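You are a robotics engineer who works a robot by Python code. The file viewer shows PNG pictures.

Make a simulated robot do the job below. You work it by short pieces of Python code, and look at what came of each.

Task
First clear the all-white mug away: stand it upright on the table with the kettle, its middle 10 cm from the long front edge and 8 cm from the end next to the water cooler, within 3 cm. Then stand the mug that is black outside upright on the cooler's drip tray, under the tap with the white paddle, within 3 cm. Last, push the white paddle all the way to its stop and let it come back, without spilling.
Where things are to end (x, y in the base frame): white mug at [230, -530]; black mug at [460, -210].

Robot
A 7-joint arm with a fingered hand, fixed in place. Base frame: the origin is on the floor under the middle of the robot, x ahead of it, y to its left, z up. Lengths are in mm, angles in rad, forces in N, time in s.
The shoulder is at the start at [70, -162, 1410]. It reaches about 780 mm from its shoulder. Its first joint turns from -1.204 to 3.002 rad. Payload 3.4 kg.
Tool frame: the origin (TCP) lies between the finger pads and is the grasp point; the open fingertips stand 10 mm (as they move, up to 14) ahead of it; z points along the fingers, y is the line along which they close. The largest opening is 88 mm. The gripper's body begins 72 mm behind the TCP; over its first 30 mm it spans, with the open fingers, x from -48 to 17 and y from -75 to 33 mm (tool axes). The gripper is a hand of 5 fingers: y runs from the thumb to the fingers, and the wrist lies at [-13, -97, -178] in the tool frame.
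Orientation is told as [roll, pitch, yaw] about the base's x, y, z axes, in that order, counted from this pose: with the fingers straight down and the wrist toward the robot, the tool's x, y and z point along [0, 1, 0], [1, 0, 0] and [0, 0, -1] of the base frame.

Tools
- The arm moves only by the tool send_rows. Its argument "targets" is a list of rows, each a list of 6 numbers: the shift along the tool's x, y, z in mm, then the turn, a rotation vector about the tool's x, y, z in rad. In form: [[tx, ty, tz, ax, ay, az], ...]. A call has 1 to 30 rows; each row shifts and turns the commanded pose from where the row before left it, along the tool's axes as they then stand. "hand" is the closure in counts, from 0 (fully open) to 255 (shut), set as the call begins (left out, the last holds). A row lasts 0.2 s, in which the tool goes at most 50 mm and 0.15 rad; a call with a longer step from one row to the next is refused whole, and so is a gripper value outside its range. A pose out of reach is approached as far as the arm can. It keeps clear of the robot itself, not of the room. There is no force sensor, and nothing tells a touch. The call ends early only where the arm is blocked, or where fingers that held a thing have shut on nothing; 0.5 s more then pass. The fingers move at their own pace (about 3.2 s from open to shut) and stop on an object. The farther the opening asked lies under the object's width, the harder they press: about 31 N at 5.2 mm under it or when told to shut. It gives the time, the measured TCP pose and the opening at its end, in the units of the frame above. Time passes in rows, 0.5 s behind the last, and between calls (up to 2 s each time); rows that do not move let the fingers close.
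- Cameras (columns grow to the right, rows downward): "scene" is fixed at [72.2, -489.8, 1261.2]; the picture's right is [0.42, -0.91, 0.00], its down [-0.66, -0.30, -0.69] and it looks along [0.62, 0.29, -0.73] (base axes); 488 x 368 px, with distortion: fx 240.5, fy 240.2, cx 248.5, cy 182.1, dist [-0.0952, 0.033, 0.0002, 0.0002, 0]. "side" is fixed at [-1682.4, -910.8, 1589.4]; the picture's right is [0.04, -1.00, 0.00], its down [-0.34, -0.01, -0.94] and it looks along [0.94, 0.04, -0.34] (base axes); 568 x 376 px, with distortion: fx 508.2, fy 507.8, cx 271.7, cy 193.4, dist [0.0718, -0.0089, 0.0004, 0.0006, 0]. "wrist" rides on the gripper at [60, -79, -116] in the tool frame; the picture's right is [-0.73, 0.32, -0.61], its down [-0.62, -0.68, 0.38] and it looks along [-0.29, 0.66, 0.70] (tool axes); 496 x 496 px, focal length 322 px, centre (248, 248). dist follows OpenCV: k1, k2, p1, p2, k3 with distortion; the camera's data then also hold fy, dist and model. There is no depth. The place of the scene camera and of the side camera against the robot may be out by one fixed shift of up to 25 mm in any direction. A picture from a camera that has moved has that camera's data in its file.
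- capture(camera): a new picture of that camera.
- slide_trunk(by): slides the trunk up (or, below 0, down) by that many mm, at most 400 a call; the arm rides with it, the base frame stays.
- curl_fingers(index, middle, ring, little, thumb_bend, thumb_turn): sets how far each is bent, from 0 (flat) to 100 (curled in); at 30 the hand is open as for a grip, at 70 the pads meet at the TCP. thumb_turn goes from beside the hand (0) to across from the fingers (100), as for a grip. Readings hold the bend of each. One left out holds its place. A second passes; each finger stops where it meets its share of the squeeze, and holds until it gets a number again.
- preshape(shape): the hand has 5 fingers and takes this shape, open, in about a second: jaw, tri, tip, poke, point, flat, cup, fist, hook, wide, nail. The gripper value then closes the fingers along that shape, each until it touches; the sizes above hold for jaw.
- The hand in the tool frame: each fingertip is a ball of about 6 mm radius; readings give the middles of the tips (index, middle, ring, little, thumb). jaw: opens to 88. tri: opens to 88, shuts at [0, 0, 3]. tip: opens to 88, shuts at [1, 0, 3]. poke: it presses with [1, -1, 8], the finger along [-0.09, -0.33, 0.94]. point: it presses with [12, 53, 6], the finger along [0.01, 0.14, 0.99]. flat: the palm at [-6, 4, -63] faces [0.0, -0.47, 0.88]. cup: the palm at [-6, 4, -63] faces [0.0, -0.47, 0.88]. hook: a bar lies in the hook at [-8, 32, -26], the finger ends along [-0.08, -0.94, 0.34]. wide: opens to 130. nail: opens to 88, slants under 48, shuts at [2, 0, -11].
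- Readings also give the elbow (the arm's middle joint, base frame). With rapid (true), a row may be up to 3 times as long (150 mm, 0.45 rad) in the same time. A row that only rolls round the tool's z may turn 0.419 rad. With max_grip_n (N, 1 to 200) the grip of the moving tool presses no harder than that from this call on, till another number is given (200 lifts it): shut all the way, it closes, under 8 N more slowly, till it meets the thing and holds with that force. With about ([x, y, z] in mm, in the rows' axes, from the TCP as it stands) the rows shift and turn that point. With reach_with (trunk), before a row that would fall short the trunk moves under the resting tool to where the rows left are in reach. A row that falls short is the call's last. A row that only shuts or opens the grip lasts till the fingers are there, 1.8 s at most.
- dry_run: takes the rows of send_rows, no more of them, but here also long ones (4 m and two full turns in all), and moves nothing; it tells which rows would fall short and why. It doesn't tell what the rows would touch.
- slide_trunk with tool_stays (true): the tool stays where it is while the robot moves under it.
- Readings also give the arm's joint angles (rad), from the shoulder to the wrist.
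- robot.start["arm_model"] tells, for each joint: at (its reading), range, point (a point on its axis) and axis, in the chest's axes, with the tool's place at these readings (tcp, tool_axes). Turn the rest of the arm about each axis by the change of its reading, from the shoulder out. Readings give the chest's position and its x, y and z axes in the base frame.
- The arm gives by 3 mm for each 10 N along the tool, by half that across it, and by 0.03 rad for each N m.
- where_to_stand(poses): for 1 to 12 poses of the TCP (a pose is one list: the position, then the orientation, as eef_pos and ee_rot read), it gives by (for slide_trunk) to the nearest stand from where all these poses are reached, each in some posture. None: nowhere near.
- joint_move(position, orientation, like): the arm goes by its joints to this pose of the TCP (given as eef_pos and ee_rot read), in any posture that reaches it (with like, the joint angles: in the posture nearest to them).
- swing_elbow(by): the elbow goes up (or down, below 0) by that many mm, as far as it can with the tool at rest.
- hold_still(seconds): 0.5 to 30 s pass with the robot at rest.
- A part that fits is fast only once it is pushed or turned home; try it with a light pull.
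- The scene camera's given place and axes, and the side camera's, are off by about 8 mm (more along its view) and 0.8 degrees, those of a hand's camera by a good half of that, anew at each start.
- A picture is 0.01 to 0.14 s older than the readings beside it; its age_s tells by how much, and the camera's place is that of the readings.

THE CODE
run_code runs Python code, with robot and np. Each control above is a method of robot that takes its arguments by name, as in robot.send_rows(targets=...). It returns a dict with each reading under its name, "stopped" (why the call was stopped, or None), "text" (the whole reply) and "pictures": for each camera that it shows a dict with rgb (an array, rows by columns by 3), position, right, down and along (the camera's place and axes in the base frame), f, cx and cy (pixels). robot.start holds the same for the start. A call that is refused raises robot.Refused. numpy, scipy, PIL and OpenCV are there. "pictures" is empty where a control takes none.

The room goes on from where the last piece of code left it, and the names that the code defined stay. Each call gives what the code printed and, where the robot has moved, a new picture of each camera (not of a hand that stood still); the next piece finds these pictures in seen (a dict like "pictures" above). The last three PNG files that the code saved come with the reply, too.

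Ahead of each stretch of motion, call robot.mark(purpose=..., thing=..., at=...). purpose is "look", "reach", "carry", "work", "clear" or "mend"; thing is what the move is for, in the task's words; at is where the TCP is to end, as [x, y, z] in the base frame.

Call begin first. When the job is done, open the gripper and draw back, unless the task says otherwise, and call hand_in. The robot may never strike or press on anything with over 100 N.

Request:
begin()

```text
The code runs in /workdir/runs/start0.
time: 0.0
eef_pos: [376.2, -121.3, 1015.3]
ee_rot: [0.003, 0.0, -0.001]
gripper_width: 87.7
shape: jaw
bend: [30.0, 30.0, 30.0, 30.0, 30.0, 97.0]
fingertips: [[4.9, 48.2, 2.2], [-9.6, 50.0, 3.0], [-23.4, 50.0, 0.4], [-35.7, 47.9, -16.0], [-0.5, -49.7, 0.7]]
joint angles: [-0.183, 0.127, -0.206, 2.243, -0.066, -1.41, 0.244]
elbow: [39.8, -194.5, 1101.7]
trunk travel left (down, up): [-896.0, 44.0]
chest position: [-1.1, -1.7, 1409.1]
chest axes: [[1.0, 0.0, 0.0002], [0.0, 1.0, 0.0012], [-0.0002, -0.0012, 1.0]]
at 0 s; pictures: scene, wrist, side
```

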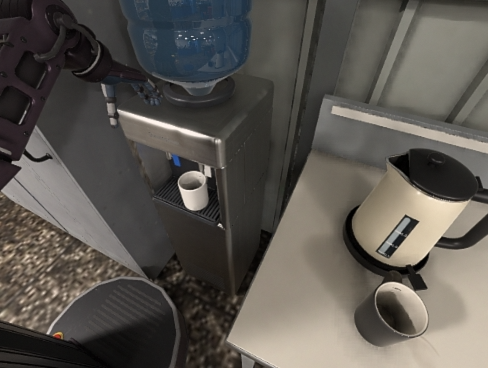

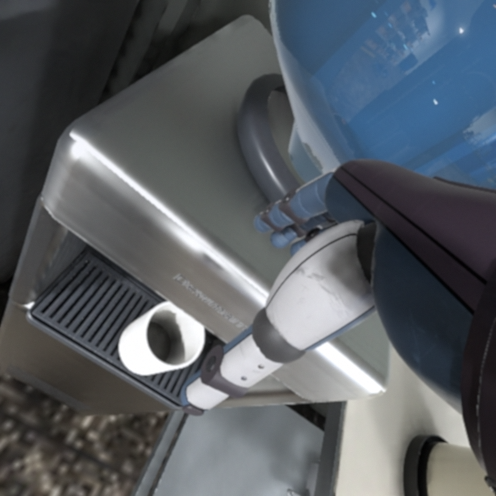

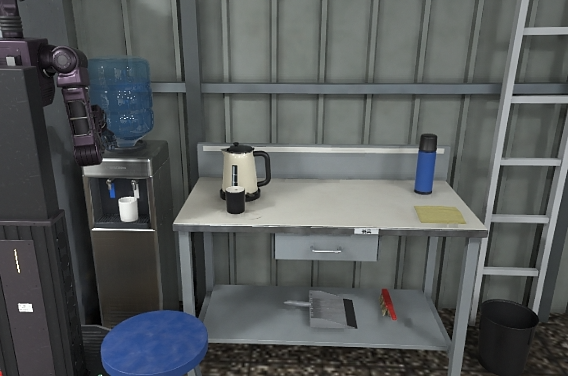

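```python
from PIL import Image
import json
s=robot.start
print({k:v for k,v in s.items() if k not in('pictures','text')})
for c,p in s['pictures'].items():
    print(c,{k:v for k,v in p.items() if k!='rgb'})
def crop(p,box,sc,name):
    im=Image.fromarray(p['rgb']).crop(box)
    im=im.resize((im.width*sc,im.height*sc),Image.BICUBIC); im.save(name)
P=s['pictures']
crop(P['scene'],(120,110,260,250),7,'a.png')
crop(P['side'],(70,130,290,250),5,'b.png')
crop(P['wrist'],(0,0,496,496),2,'c.png')
```

```text
{'stopped': None, 'time': 0.0, 'eef_pos': [376.2, -121.3, 1015.3], 'ee_rot': [0.003, 0.0, -0.001], 'gripper_width': 87.7, 'shape': 'jaw', 'bend': [30.0, 30.0, 30.0, 30.0, 30.0, 97.0], 'fingertips': [[4.9, 48.2, 2.2], [-9.6, 50.0, 3.0], [-23.4, 50.0, 0.4], [-35.7, 47.9, -16.0], [-0.5, -49.7, 0.7]], 'joint angles': [-0.183, 0.127, -0.206, 2.243, -0.066, -1.41, 0.244], 'elbow': [39.8, -194.5, 1101.7], 'trunk travel left (down, up)': [-896.0, 44.0], 'chest position': [-1.1, -1.7, 1409.1], 'chest axes': [[1.0, 0.0, 0.0002], [0.0, 1.0, 0.0012], [-0.0002, -0.0012, 1.0]], 'arm_model': {'at': [-0.18239, 0.12811, -0.2056, 2.24327, -0.06667, -1.40988, 0.24347], 'range': [[-1.15192, 2.96706], [-0.40143, 2.56563], [-2.56563, 2.56563], [0.03491, 2.51327], [-2.86234, 2.86234], [-1.41372, 1.41372], [-3.00197, 3.00197]], 'point': [[70.3, -93.4, 0.1], [70.3, -160.0, 0.2], [53.6, -171.9, -90.2], [41.9, -194.1, -306.9], [126.9, -173.4, -294.8], [279.9, -131.1, -215.3], [313.0, -131.1, -259.2]], 'axis': [[0.0, -1.0, 0.0012], [-0.9834, 0.0002, 0.1816], [-0.1801, -0.129, -0.9752], [0.2234, -0.9708, 0.0871], [0.8616, 0.2385, 0.448], [0.1926, -0.9703, 0.1462], [0.6015, -0.001, -0.7988]], 'slides': [False, False, False, False, False, False, False], 'tcp': [376.7, -118.7, -393.2], 'tool_axes': [[0.0001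, 1.0, -0.0012], [1.0, -0.0001, -0.0003], [-0.0003, -0.0012, -1.0]]}}
scene {'position': array([  72.2, -489.8, 1261.2]), 'right': array([ 0.4162, -0.9093,  0.    ]), 'down': array([-0.6617, -0.3029, -0.6859]), 'along': array([ 0.6236,  0.2855, -0.7277]), 'f': 240.5, 'cx': 248.5, 'cy': 182.1, 'fy': 240.2, 'dist': array([-0.0952,  0.033 ,  0.0002,  0.0002,  0.    ]), 'model': 'radial', 'age_s': 0.065}
wrist {'position': array([ 299.4,  -61.4, 1130.7]), 'right': array([ 0.3215, -0.7275,  0.606 ]), 'down': array([-0.6808, -0.6224, -0.3861]), 'along': array([ 0.6582, -0.2885, -0.6955]), 'f': 322.0, 'cx': 248.0, 'cy': 248.0, 'age_s': 0.093}
side {'position': array([-1682.4,  -910.8,  1589.4]), 'right': array([ 0.0431, -0.9991,  0.    ]), 'down': array([-0.3401, -0.0147, -0.9403]), 'along': array([ 0.9394,  0.0405, -0.3404]), 'f': 508.2, 'cx': 271.7, 'cy': 193.4, 'fy': 507.8, 'dist': array([ 0.0718, -0.0089,  0.0004,  0.0006,  0.    ]), 'model': 'radial', 'age_s': 0.07}
at 0 s; pictures: a.png, b.png, c.png
```

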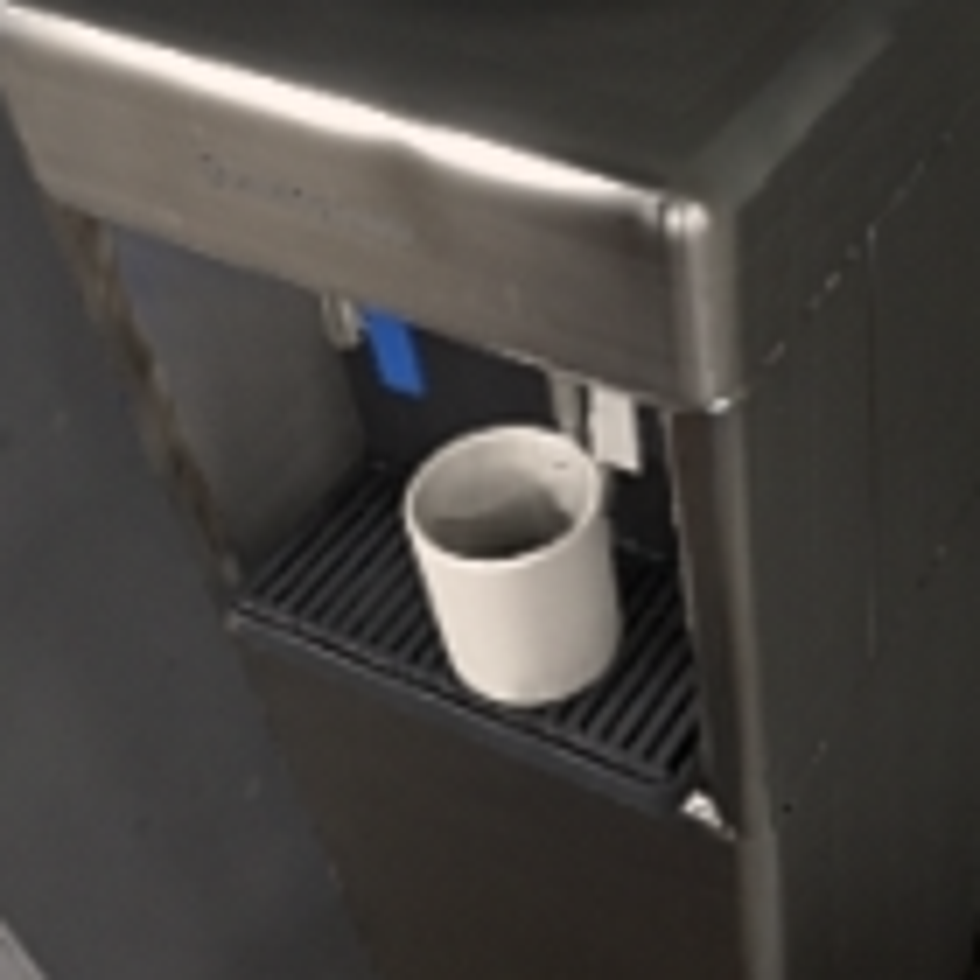

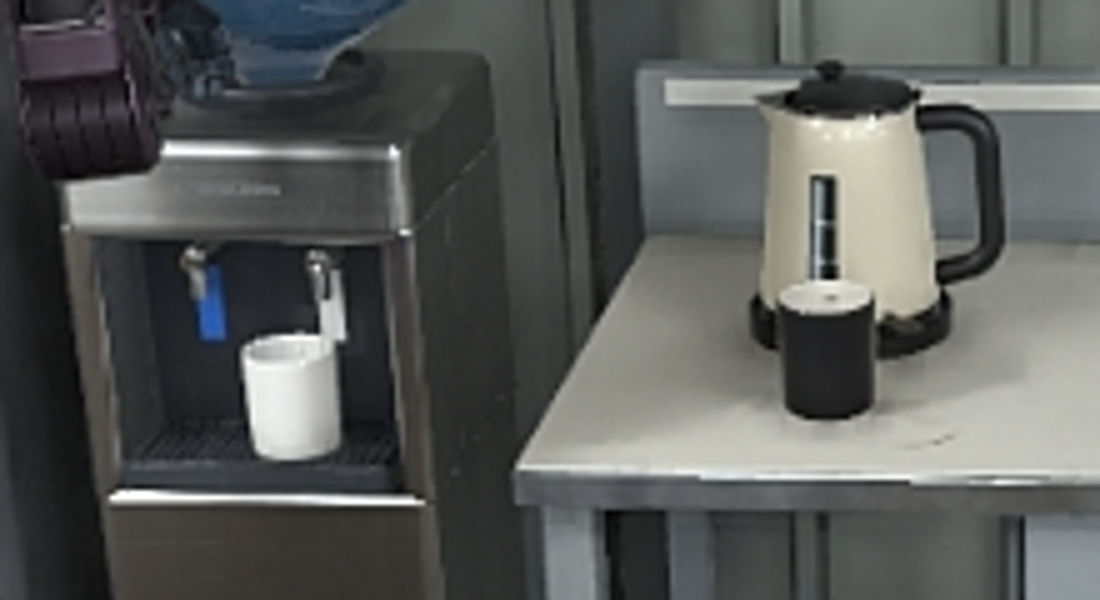

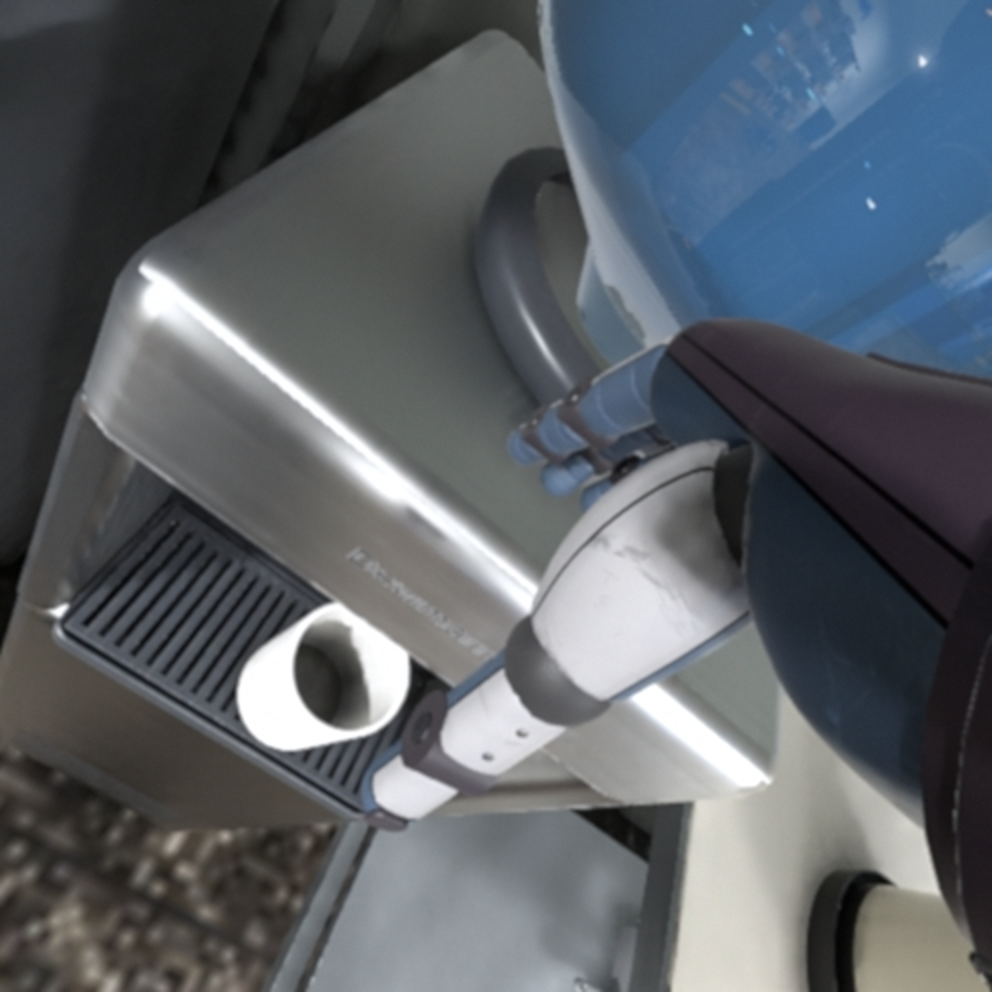

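```python
import cv2
from scipy.spatial.transform import Rotation as Rot
from scipy.optimize import least_squares
def camR(p): return np.array([p['right'],p['down'],p['along']],float)
def KD(p):
    K=np.array([[p['f'],0,p['cx']],[0,p.get('fy',p['f']),p['cy']],[0,0,1.]])
    return K,np.array(p.get('dist',np.zeros(5)),float)
def ray(p,u,v):
    K,D=KD(p)
    n=cv2.undistortPointsIter(np.array([[[u,v]]],float),K,D,None,None,(3,100,1e-9))[0,0]
    d=camR(p).T@np.array([n[0],n[1],1]); return np.array(p['position'],float),d/np.linalg.norm(d)
def proj(p,X):
    K,D=KD(p); X=np.atleast_2d(np.array(X,float))
    c=(X-p['position'])@camR(p).T
    return cv2.projectPoints(c.reshape(-1,1,3),np.zeros(3),np.zeros(3),K,D)[0].reshape(-1,2)
def tri(*obs):
    A=np.zeros((3,3));b=np.zeros(3);R=[]
    for p,u,v in obs:
        o,d=ray(p,u,v);M=np.eye(3)-np.outer(d,d);A+=M;b+=M@o;R.append((o,M))
    X=np.linalg.solve(A,b)
    return X.round(1),[round(float(np.linalg.norm(M@(X-o))),1) for o,M in R]
def onz(p,u,v,z):
    o,d=ray(p,u,v); return (o+d*(z-o[2])/d[2]).round(1)
def avg(cam,n=6):
    ps=[robot.capture(camera=cam)['pictures'][cam] for i in range(n)]
    p=dict(ps[0]); p['rgb']=np.mean([q['rgb'] for q in ps],0).round().astype(np.uint8); return p
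P0={c:avg(c) for c in ('scene','side','wrist')}
def crop(p,box,sc,name,gamma=1.0,grid=10):
    from PIL import ImageDraw
    a=(255*(p['rgb']/255.)**gamma).astype(np.uint8)
    im=Image.fromarray(a).crop(box)
    im=im.resize((im.width*sc,im.height*sc),Image.BICUBIC)
    d=ImageDraw.Draw(im)
    if grid:
        for u in range(-(-box[0]//grid)*grid,box[2],grid):
            x=(u-box[0]+.5)*sc; d.line([x,0,x,8],fill='yellow'); d.text((x+2,8),str(u),fill='yellow')
        for v in range(-(-box[1]//grid)*grid,box[3],grid):
            y=(v-box[1]+.5)*sc; d.line([0,y,8,y],fill='yellow'); d.text((10,y-5),str(v),fill='yellow')
    if name: im.save(name)
    return im
crop(P0['scene'],(330,240,460,368),8,'a.png',0.7)
crop(P0['side'],(200,165,270,225),14,'b.png',0.7)
crop(P0['wrist'],(100,280,230,400),8,'c.png',1.6)
```

```text
at 0 s; pictures: a.png, b.png, c.png
```

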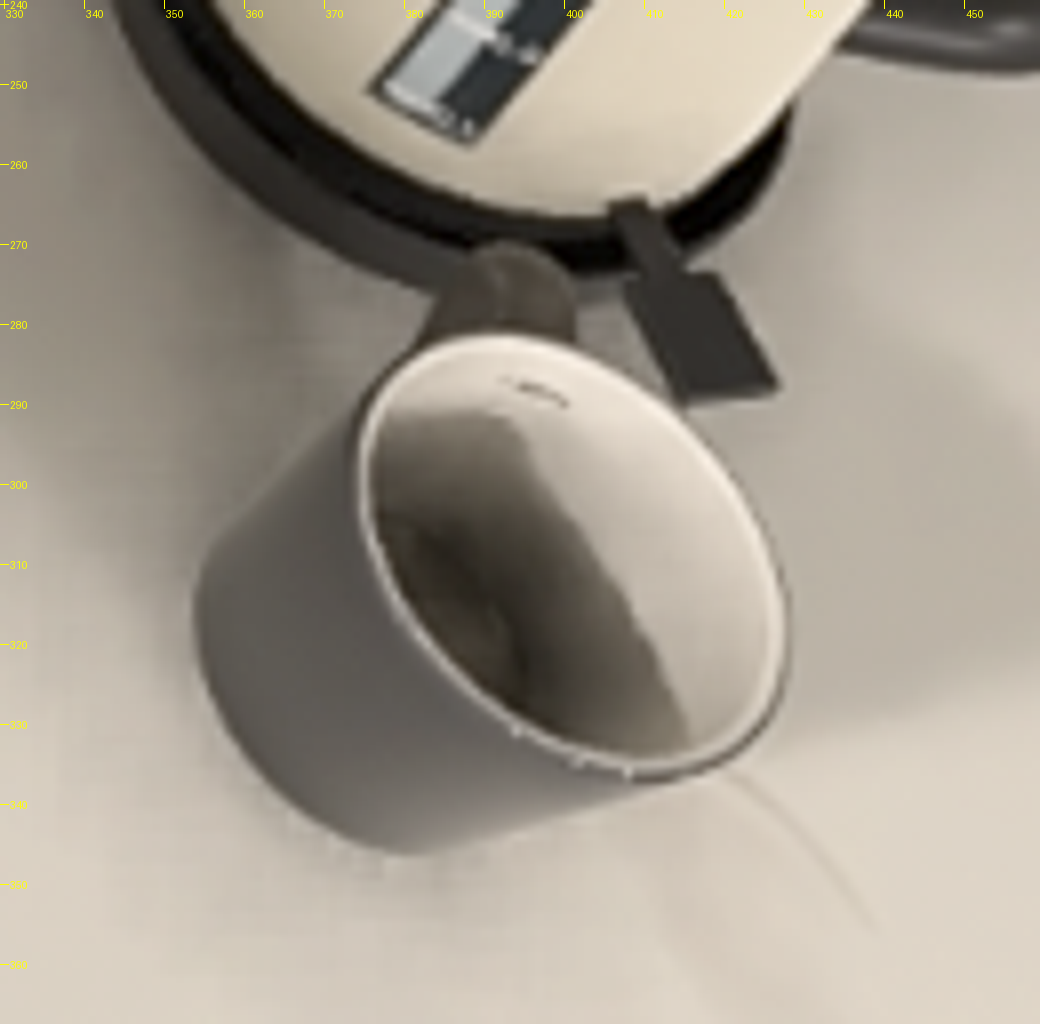

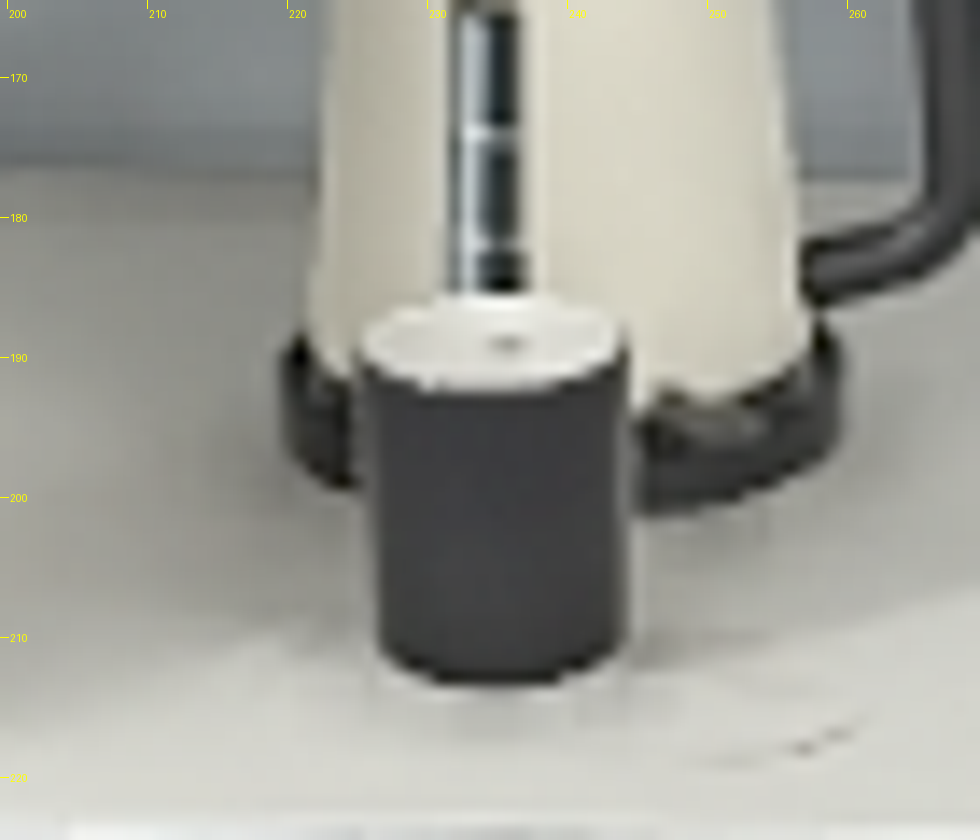

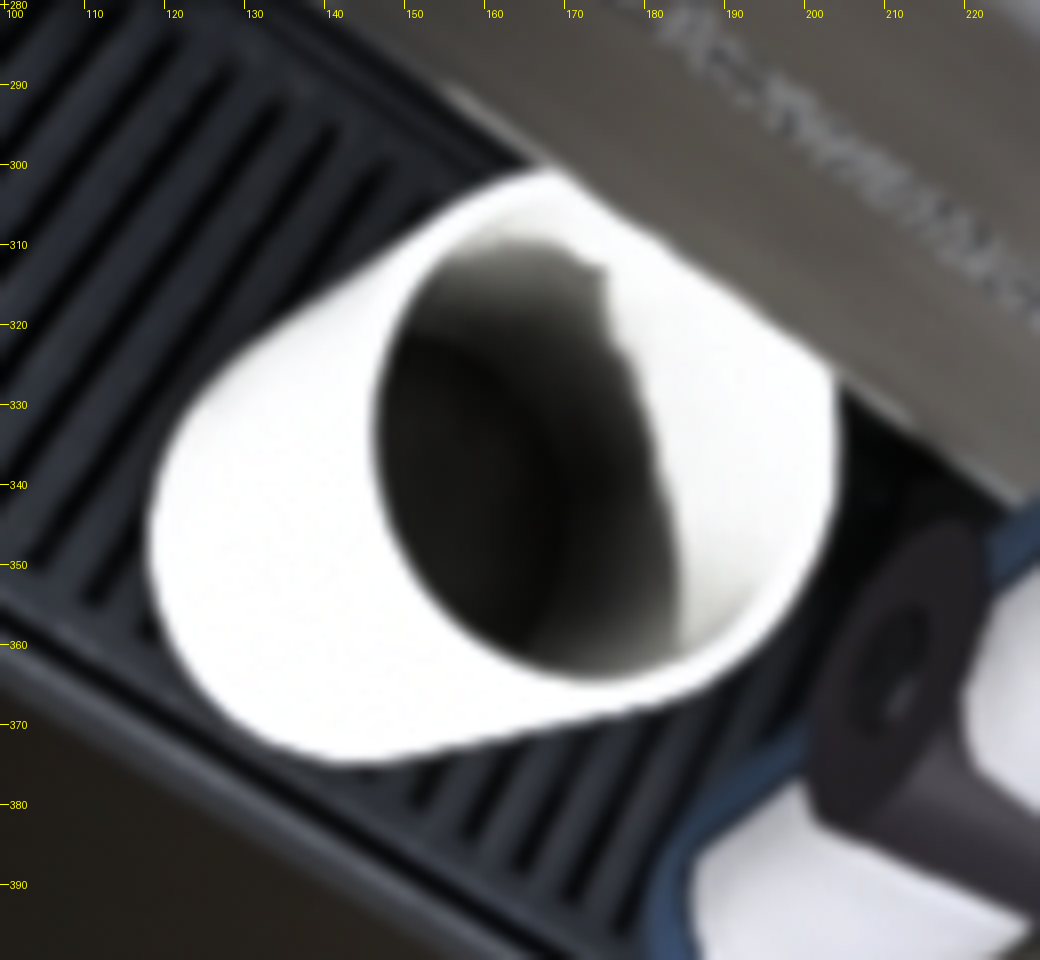

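```python
crop(P0['scene'],(110,95,250,245),7,'a.png',0.6)
crop(P0['side'],(75,135,195,245),9,'b.png',0.6)
crop(P0['wrist'],(0,110,260,430),4,'c.png',0.6,20)
```

```text
at 0 s; pictures: a.png, b.png, c.png
```

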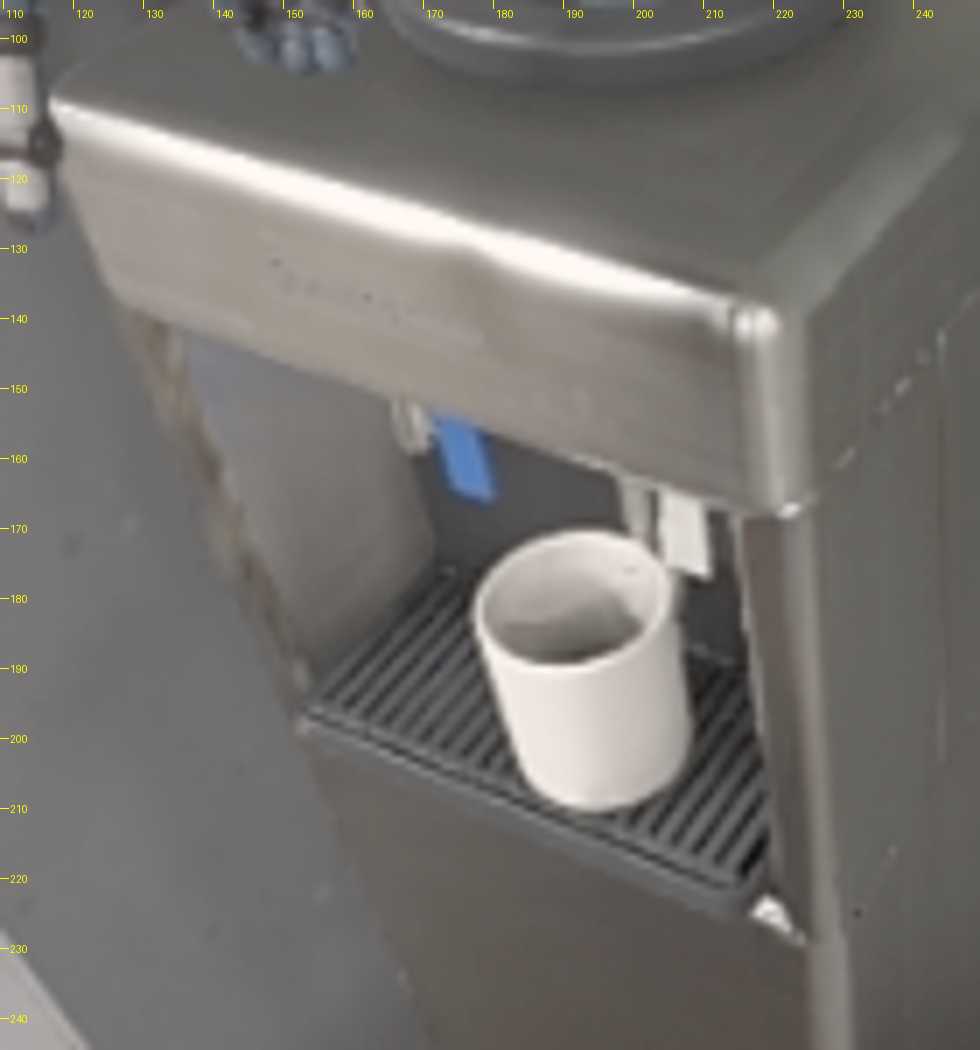

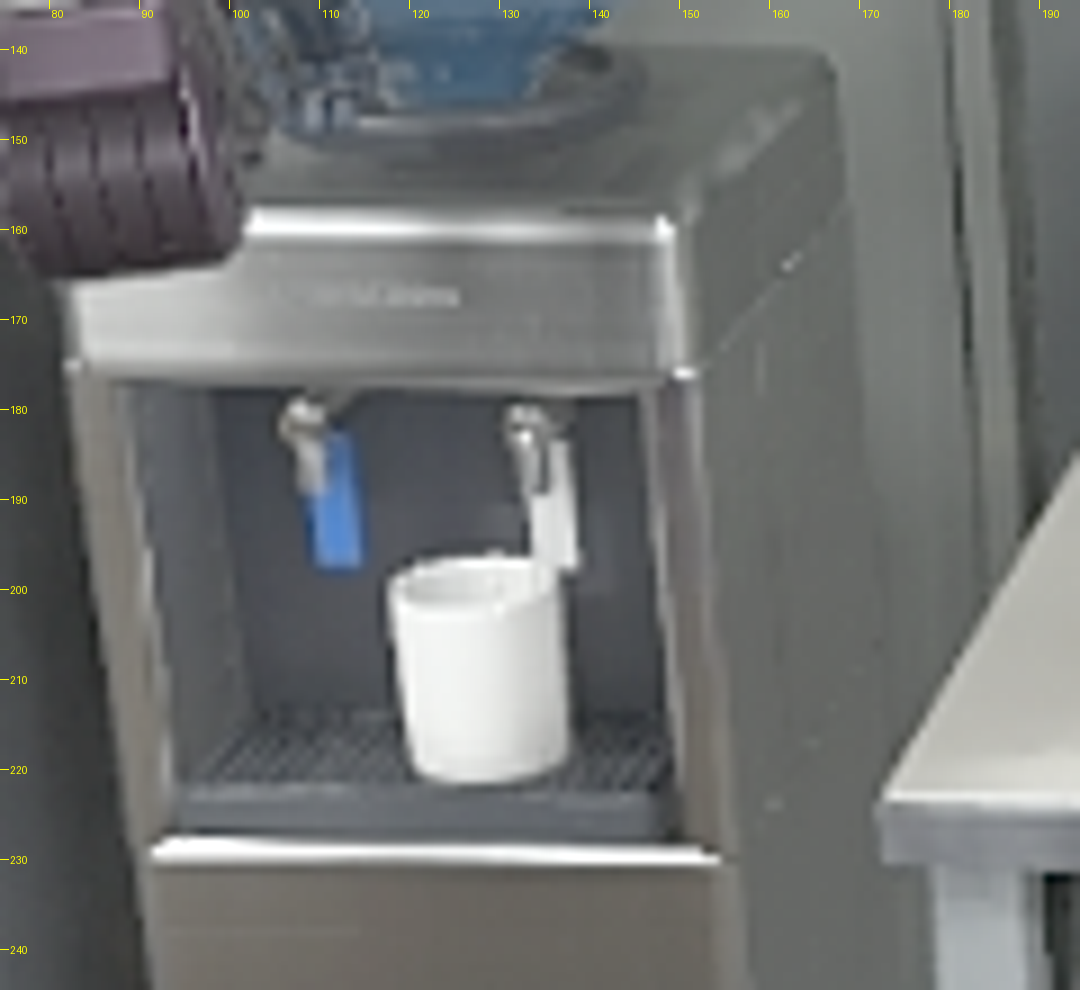

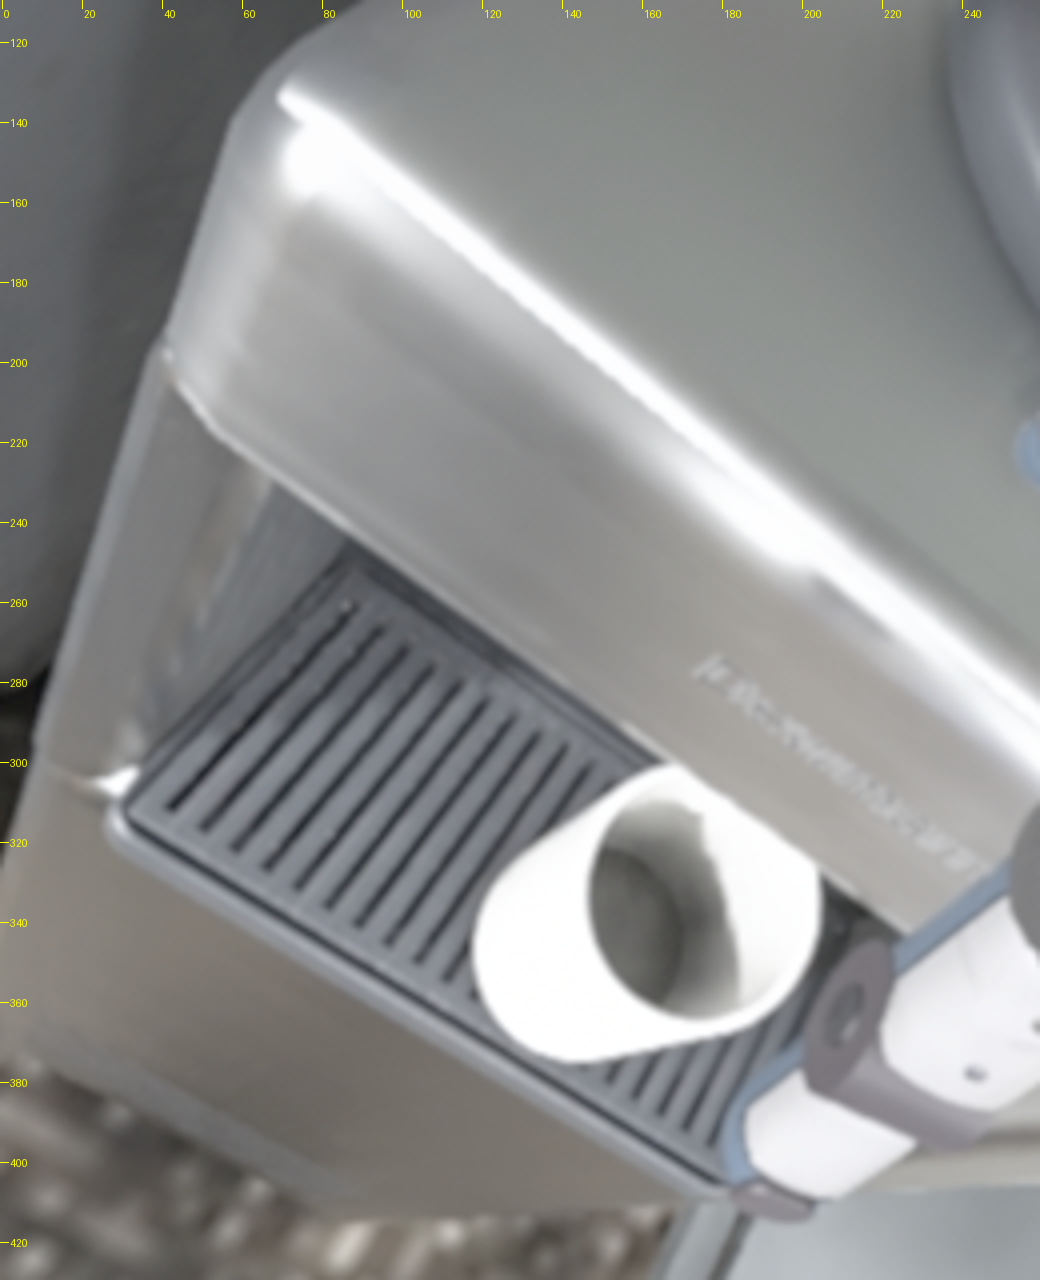

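```python
S,D_,W=P0['scene'],P0['side'],P0['wrist']
pts={'trayFL':[(S,152.5,196.5),(D_,93.5,222.5),(W,28,316)],
'trayFR':[(S,214.5,222.5),(D_,147.5,223.5),(W,181,408)],
'trayBL':[(S,173,175.5),(D_,102,213),(W,86,249)],
'wrim':[(S,191.5,180.2),(D_,127,199.5),(W,174.5,334)],
'headBR':[(S,222,167.5),(D_,150.5,176)],
'headBL':[(S,126,138),(D_,82.5,175),(W,43,205)],
'headTR':[(S,218,140),(D_,148.5,160),(W,383,391)],
'bluePad':[(S,177,165.3),(D_,112,197.3)],
'whitePad':[(S,207.7,176.3),(D_,136,197.7)],
'blueNoz':[(S,169,158.5),(D_,109.3,189)],
'whiteNoz':[(S,201,170),(D_,133.8,189.3)],
'tableFL':[(S,227,341),(D_,172.5,223.5)],
'tableBL':[(S,312,150),(D_,199,177)],
'brim':[(S,401,309),(D_,234.7,189)]}
for k,v in pts.items(): print(k,*tri(*v), tri(v[0],v[2]) if len(v)>2 else '')
R0=np.array([[0,1,0],[1,0,0],[0,0,-1.]]).T
def Rof(rpy): return Rot.from_euler('xyz',rpy).as_matrix()@R0
def rpyof(R): return Rot.from_matrix(R@R0.T).as_euler('xyz')
tips=np.array(s['fingertips'])@Rof(s['ee_rot']).T+s['eef_pos']
print(tips)
for p in (S,D_,W): print(proj(p,tips).round(1))
crop(S,(80,50,180,140),10,'a.png',0.6)
crop(W,(160,170,400,430),4,'b.png',0.8,20)
crop(S,(0,0,488,368),3,'c.png',0.6,20)
```

```text
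trayFL [393.6 -24.4 689.2] [15.0, 3.0, 17.0] (array([391.2, -28.2, 699. ]), [15.6, 15.6])
trayFR [ 397.4 -253.1  684.6] [19.4, 10.3, 13.4] (array([ 393.6, -247.2,  693.2]), [15.4, 15.4])
trayBL [499.4 -23.1 690.9] [15.2, 1.7, 16.3] (array([496.8, -25. , 696.7]), [15.7, 15.7])
wrim [ 434.9 -163.4  785.2] [14.5, 6.1, 12.3] (array([ 431.9, -160.9,  791.4]), [12.8, 12.8])
headBR [ 382.2 -293.6  915.3] [6.7, 6.7] 
headBL [ 4.030e+02 -6.000e-01  9.062e+02] [13.0, 2.6, 14.6] (array([402.2,  -3.2, 908.1]), [13.7, 13.7])
headTR [ 414.  -278.3  973.6] [13.9, 9.1, 8.8] (array([ 411.3, -271.1,  975. ]), [10.1, 10.1])
bluePad [448.5 -93.9 790.1] [4.6, 4.6] 
whitePad [ 447.5 -200.6  790.1] [6.3, 6.3] 
blueNoz [423.6 -96.8 838. ] [3.3, 3.3] 
whiteNoz [ 419.3 -204.5  840.4] [5.7, 5.7] 
tableFL [ 123.4 -437.2  804.6] [9.2, 9.2] 
tableBL [ 652.  -443.4  819.1] [13.3, 13.3] 
brim [ 254.4 -665.5  896.3] [13.4, 13.4] 
[[ 424.40488248 -116.44162451 1013.11470988]
 [ 426.19038404 -130.94095201 1012.27121354]
 [ 426.17657631 -144.74868299 1014.82980191]
 [ 424.06422822 -157.0957214  1031.19282816]
 [ 326.49952695 -121.74819751 1014.59850315]]
[[159.1 100.6]
 [165.  101.9]
 [169.8 102. ]
 [172.2  96.3]
 [127.8 123.8]]
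[[108.8 150.3]
 [112.3 150.4]
 [115.4 149.9]
 [117.7 146.3]
 [101.8 156.1]]
[[264.1 238.3]
 [281.9 252.7]
 [301.4 265.6]
 [336.9 271.6]
 [198.7 425.5]]
at 0 s; pictures: a.png, b.png, c.png
```

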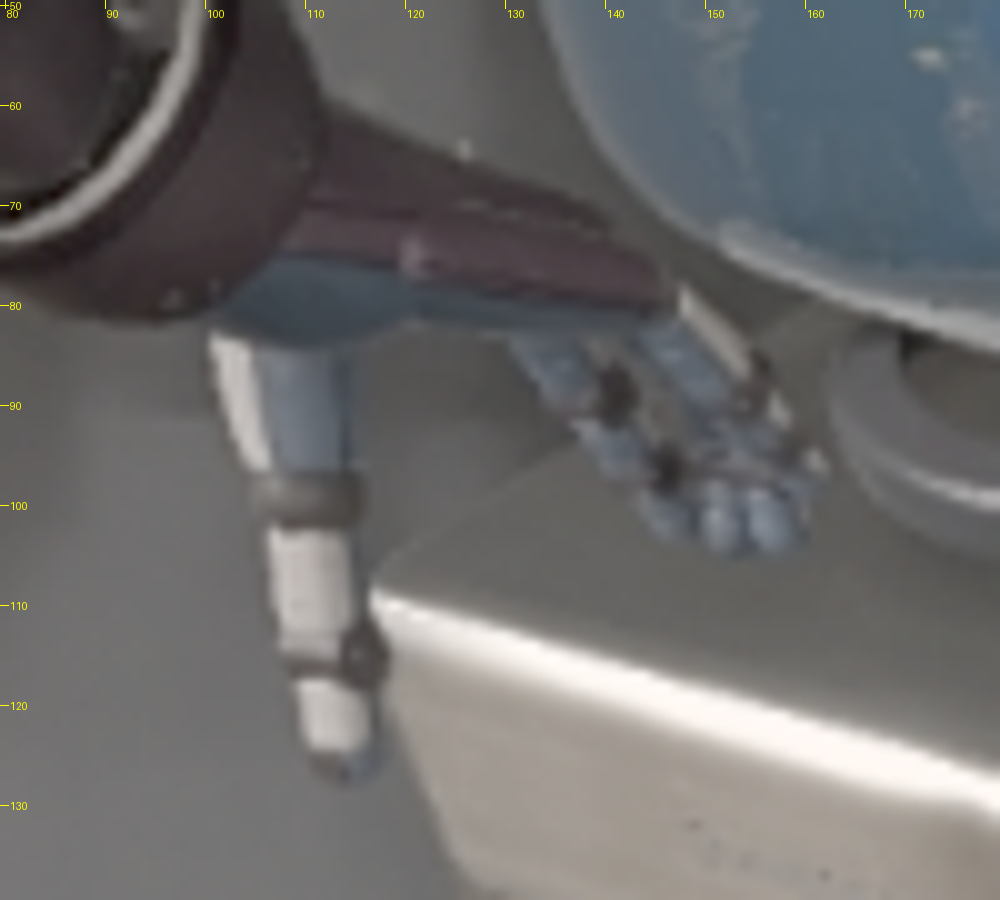

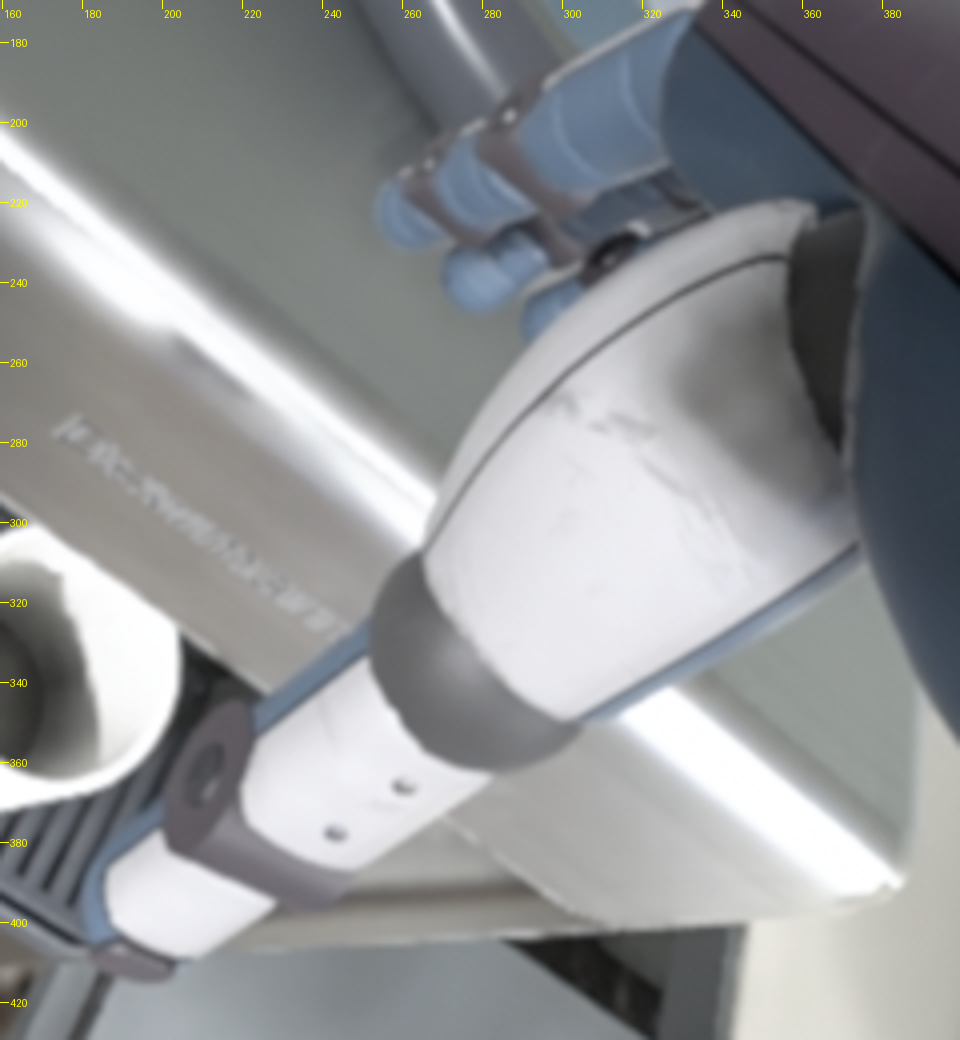

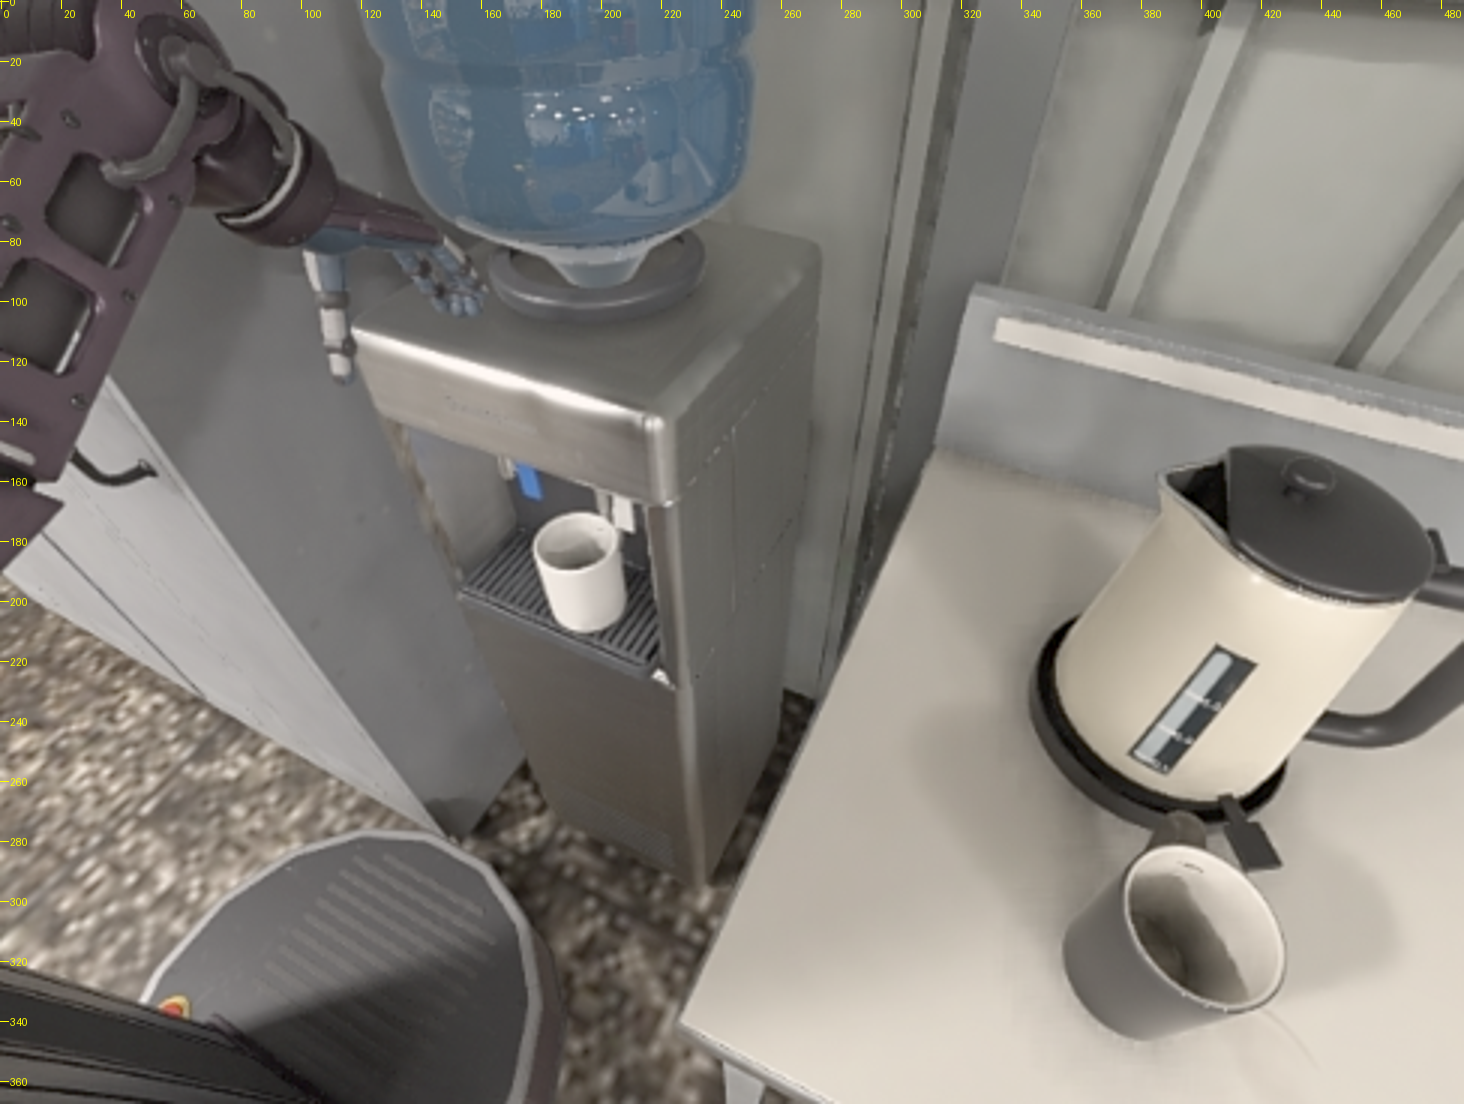

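```python
crop(D_,(160,130,330,250),7,'a.png',0.8)
crop(D_,(400,130,510,250),7,'b.png',0.8)
crop(W,(260,340,496,496),5,'c.png',0.8)
```

```text
at 0 s; pictures: a.png, b.png, c.png
```

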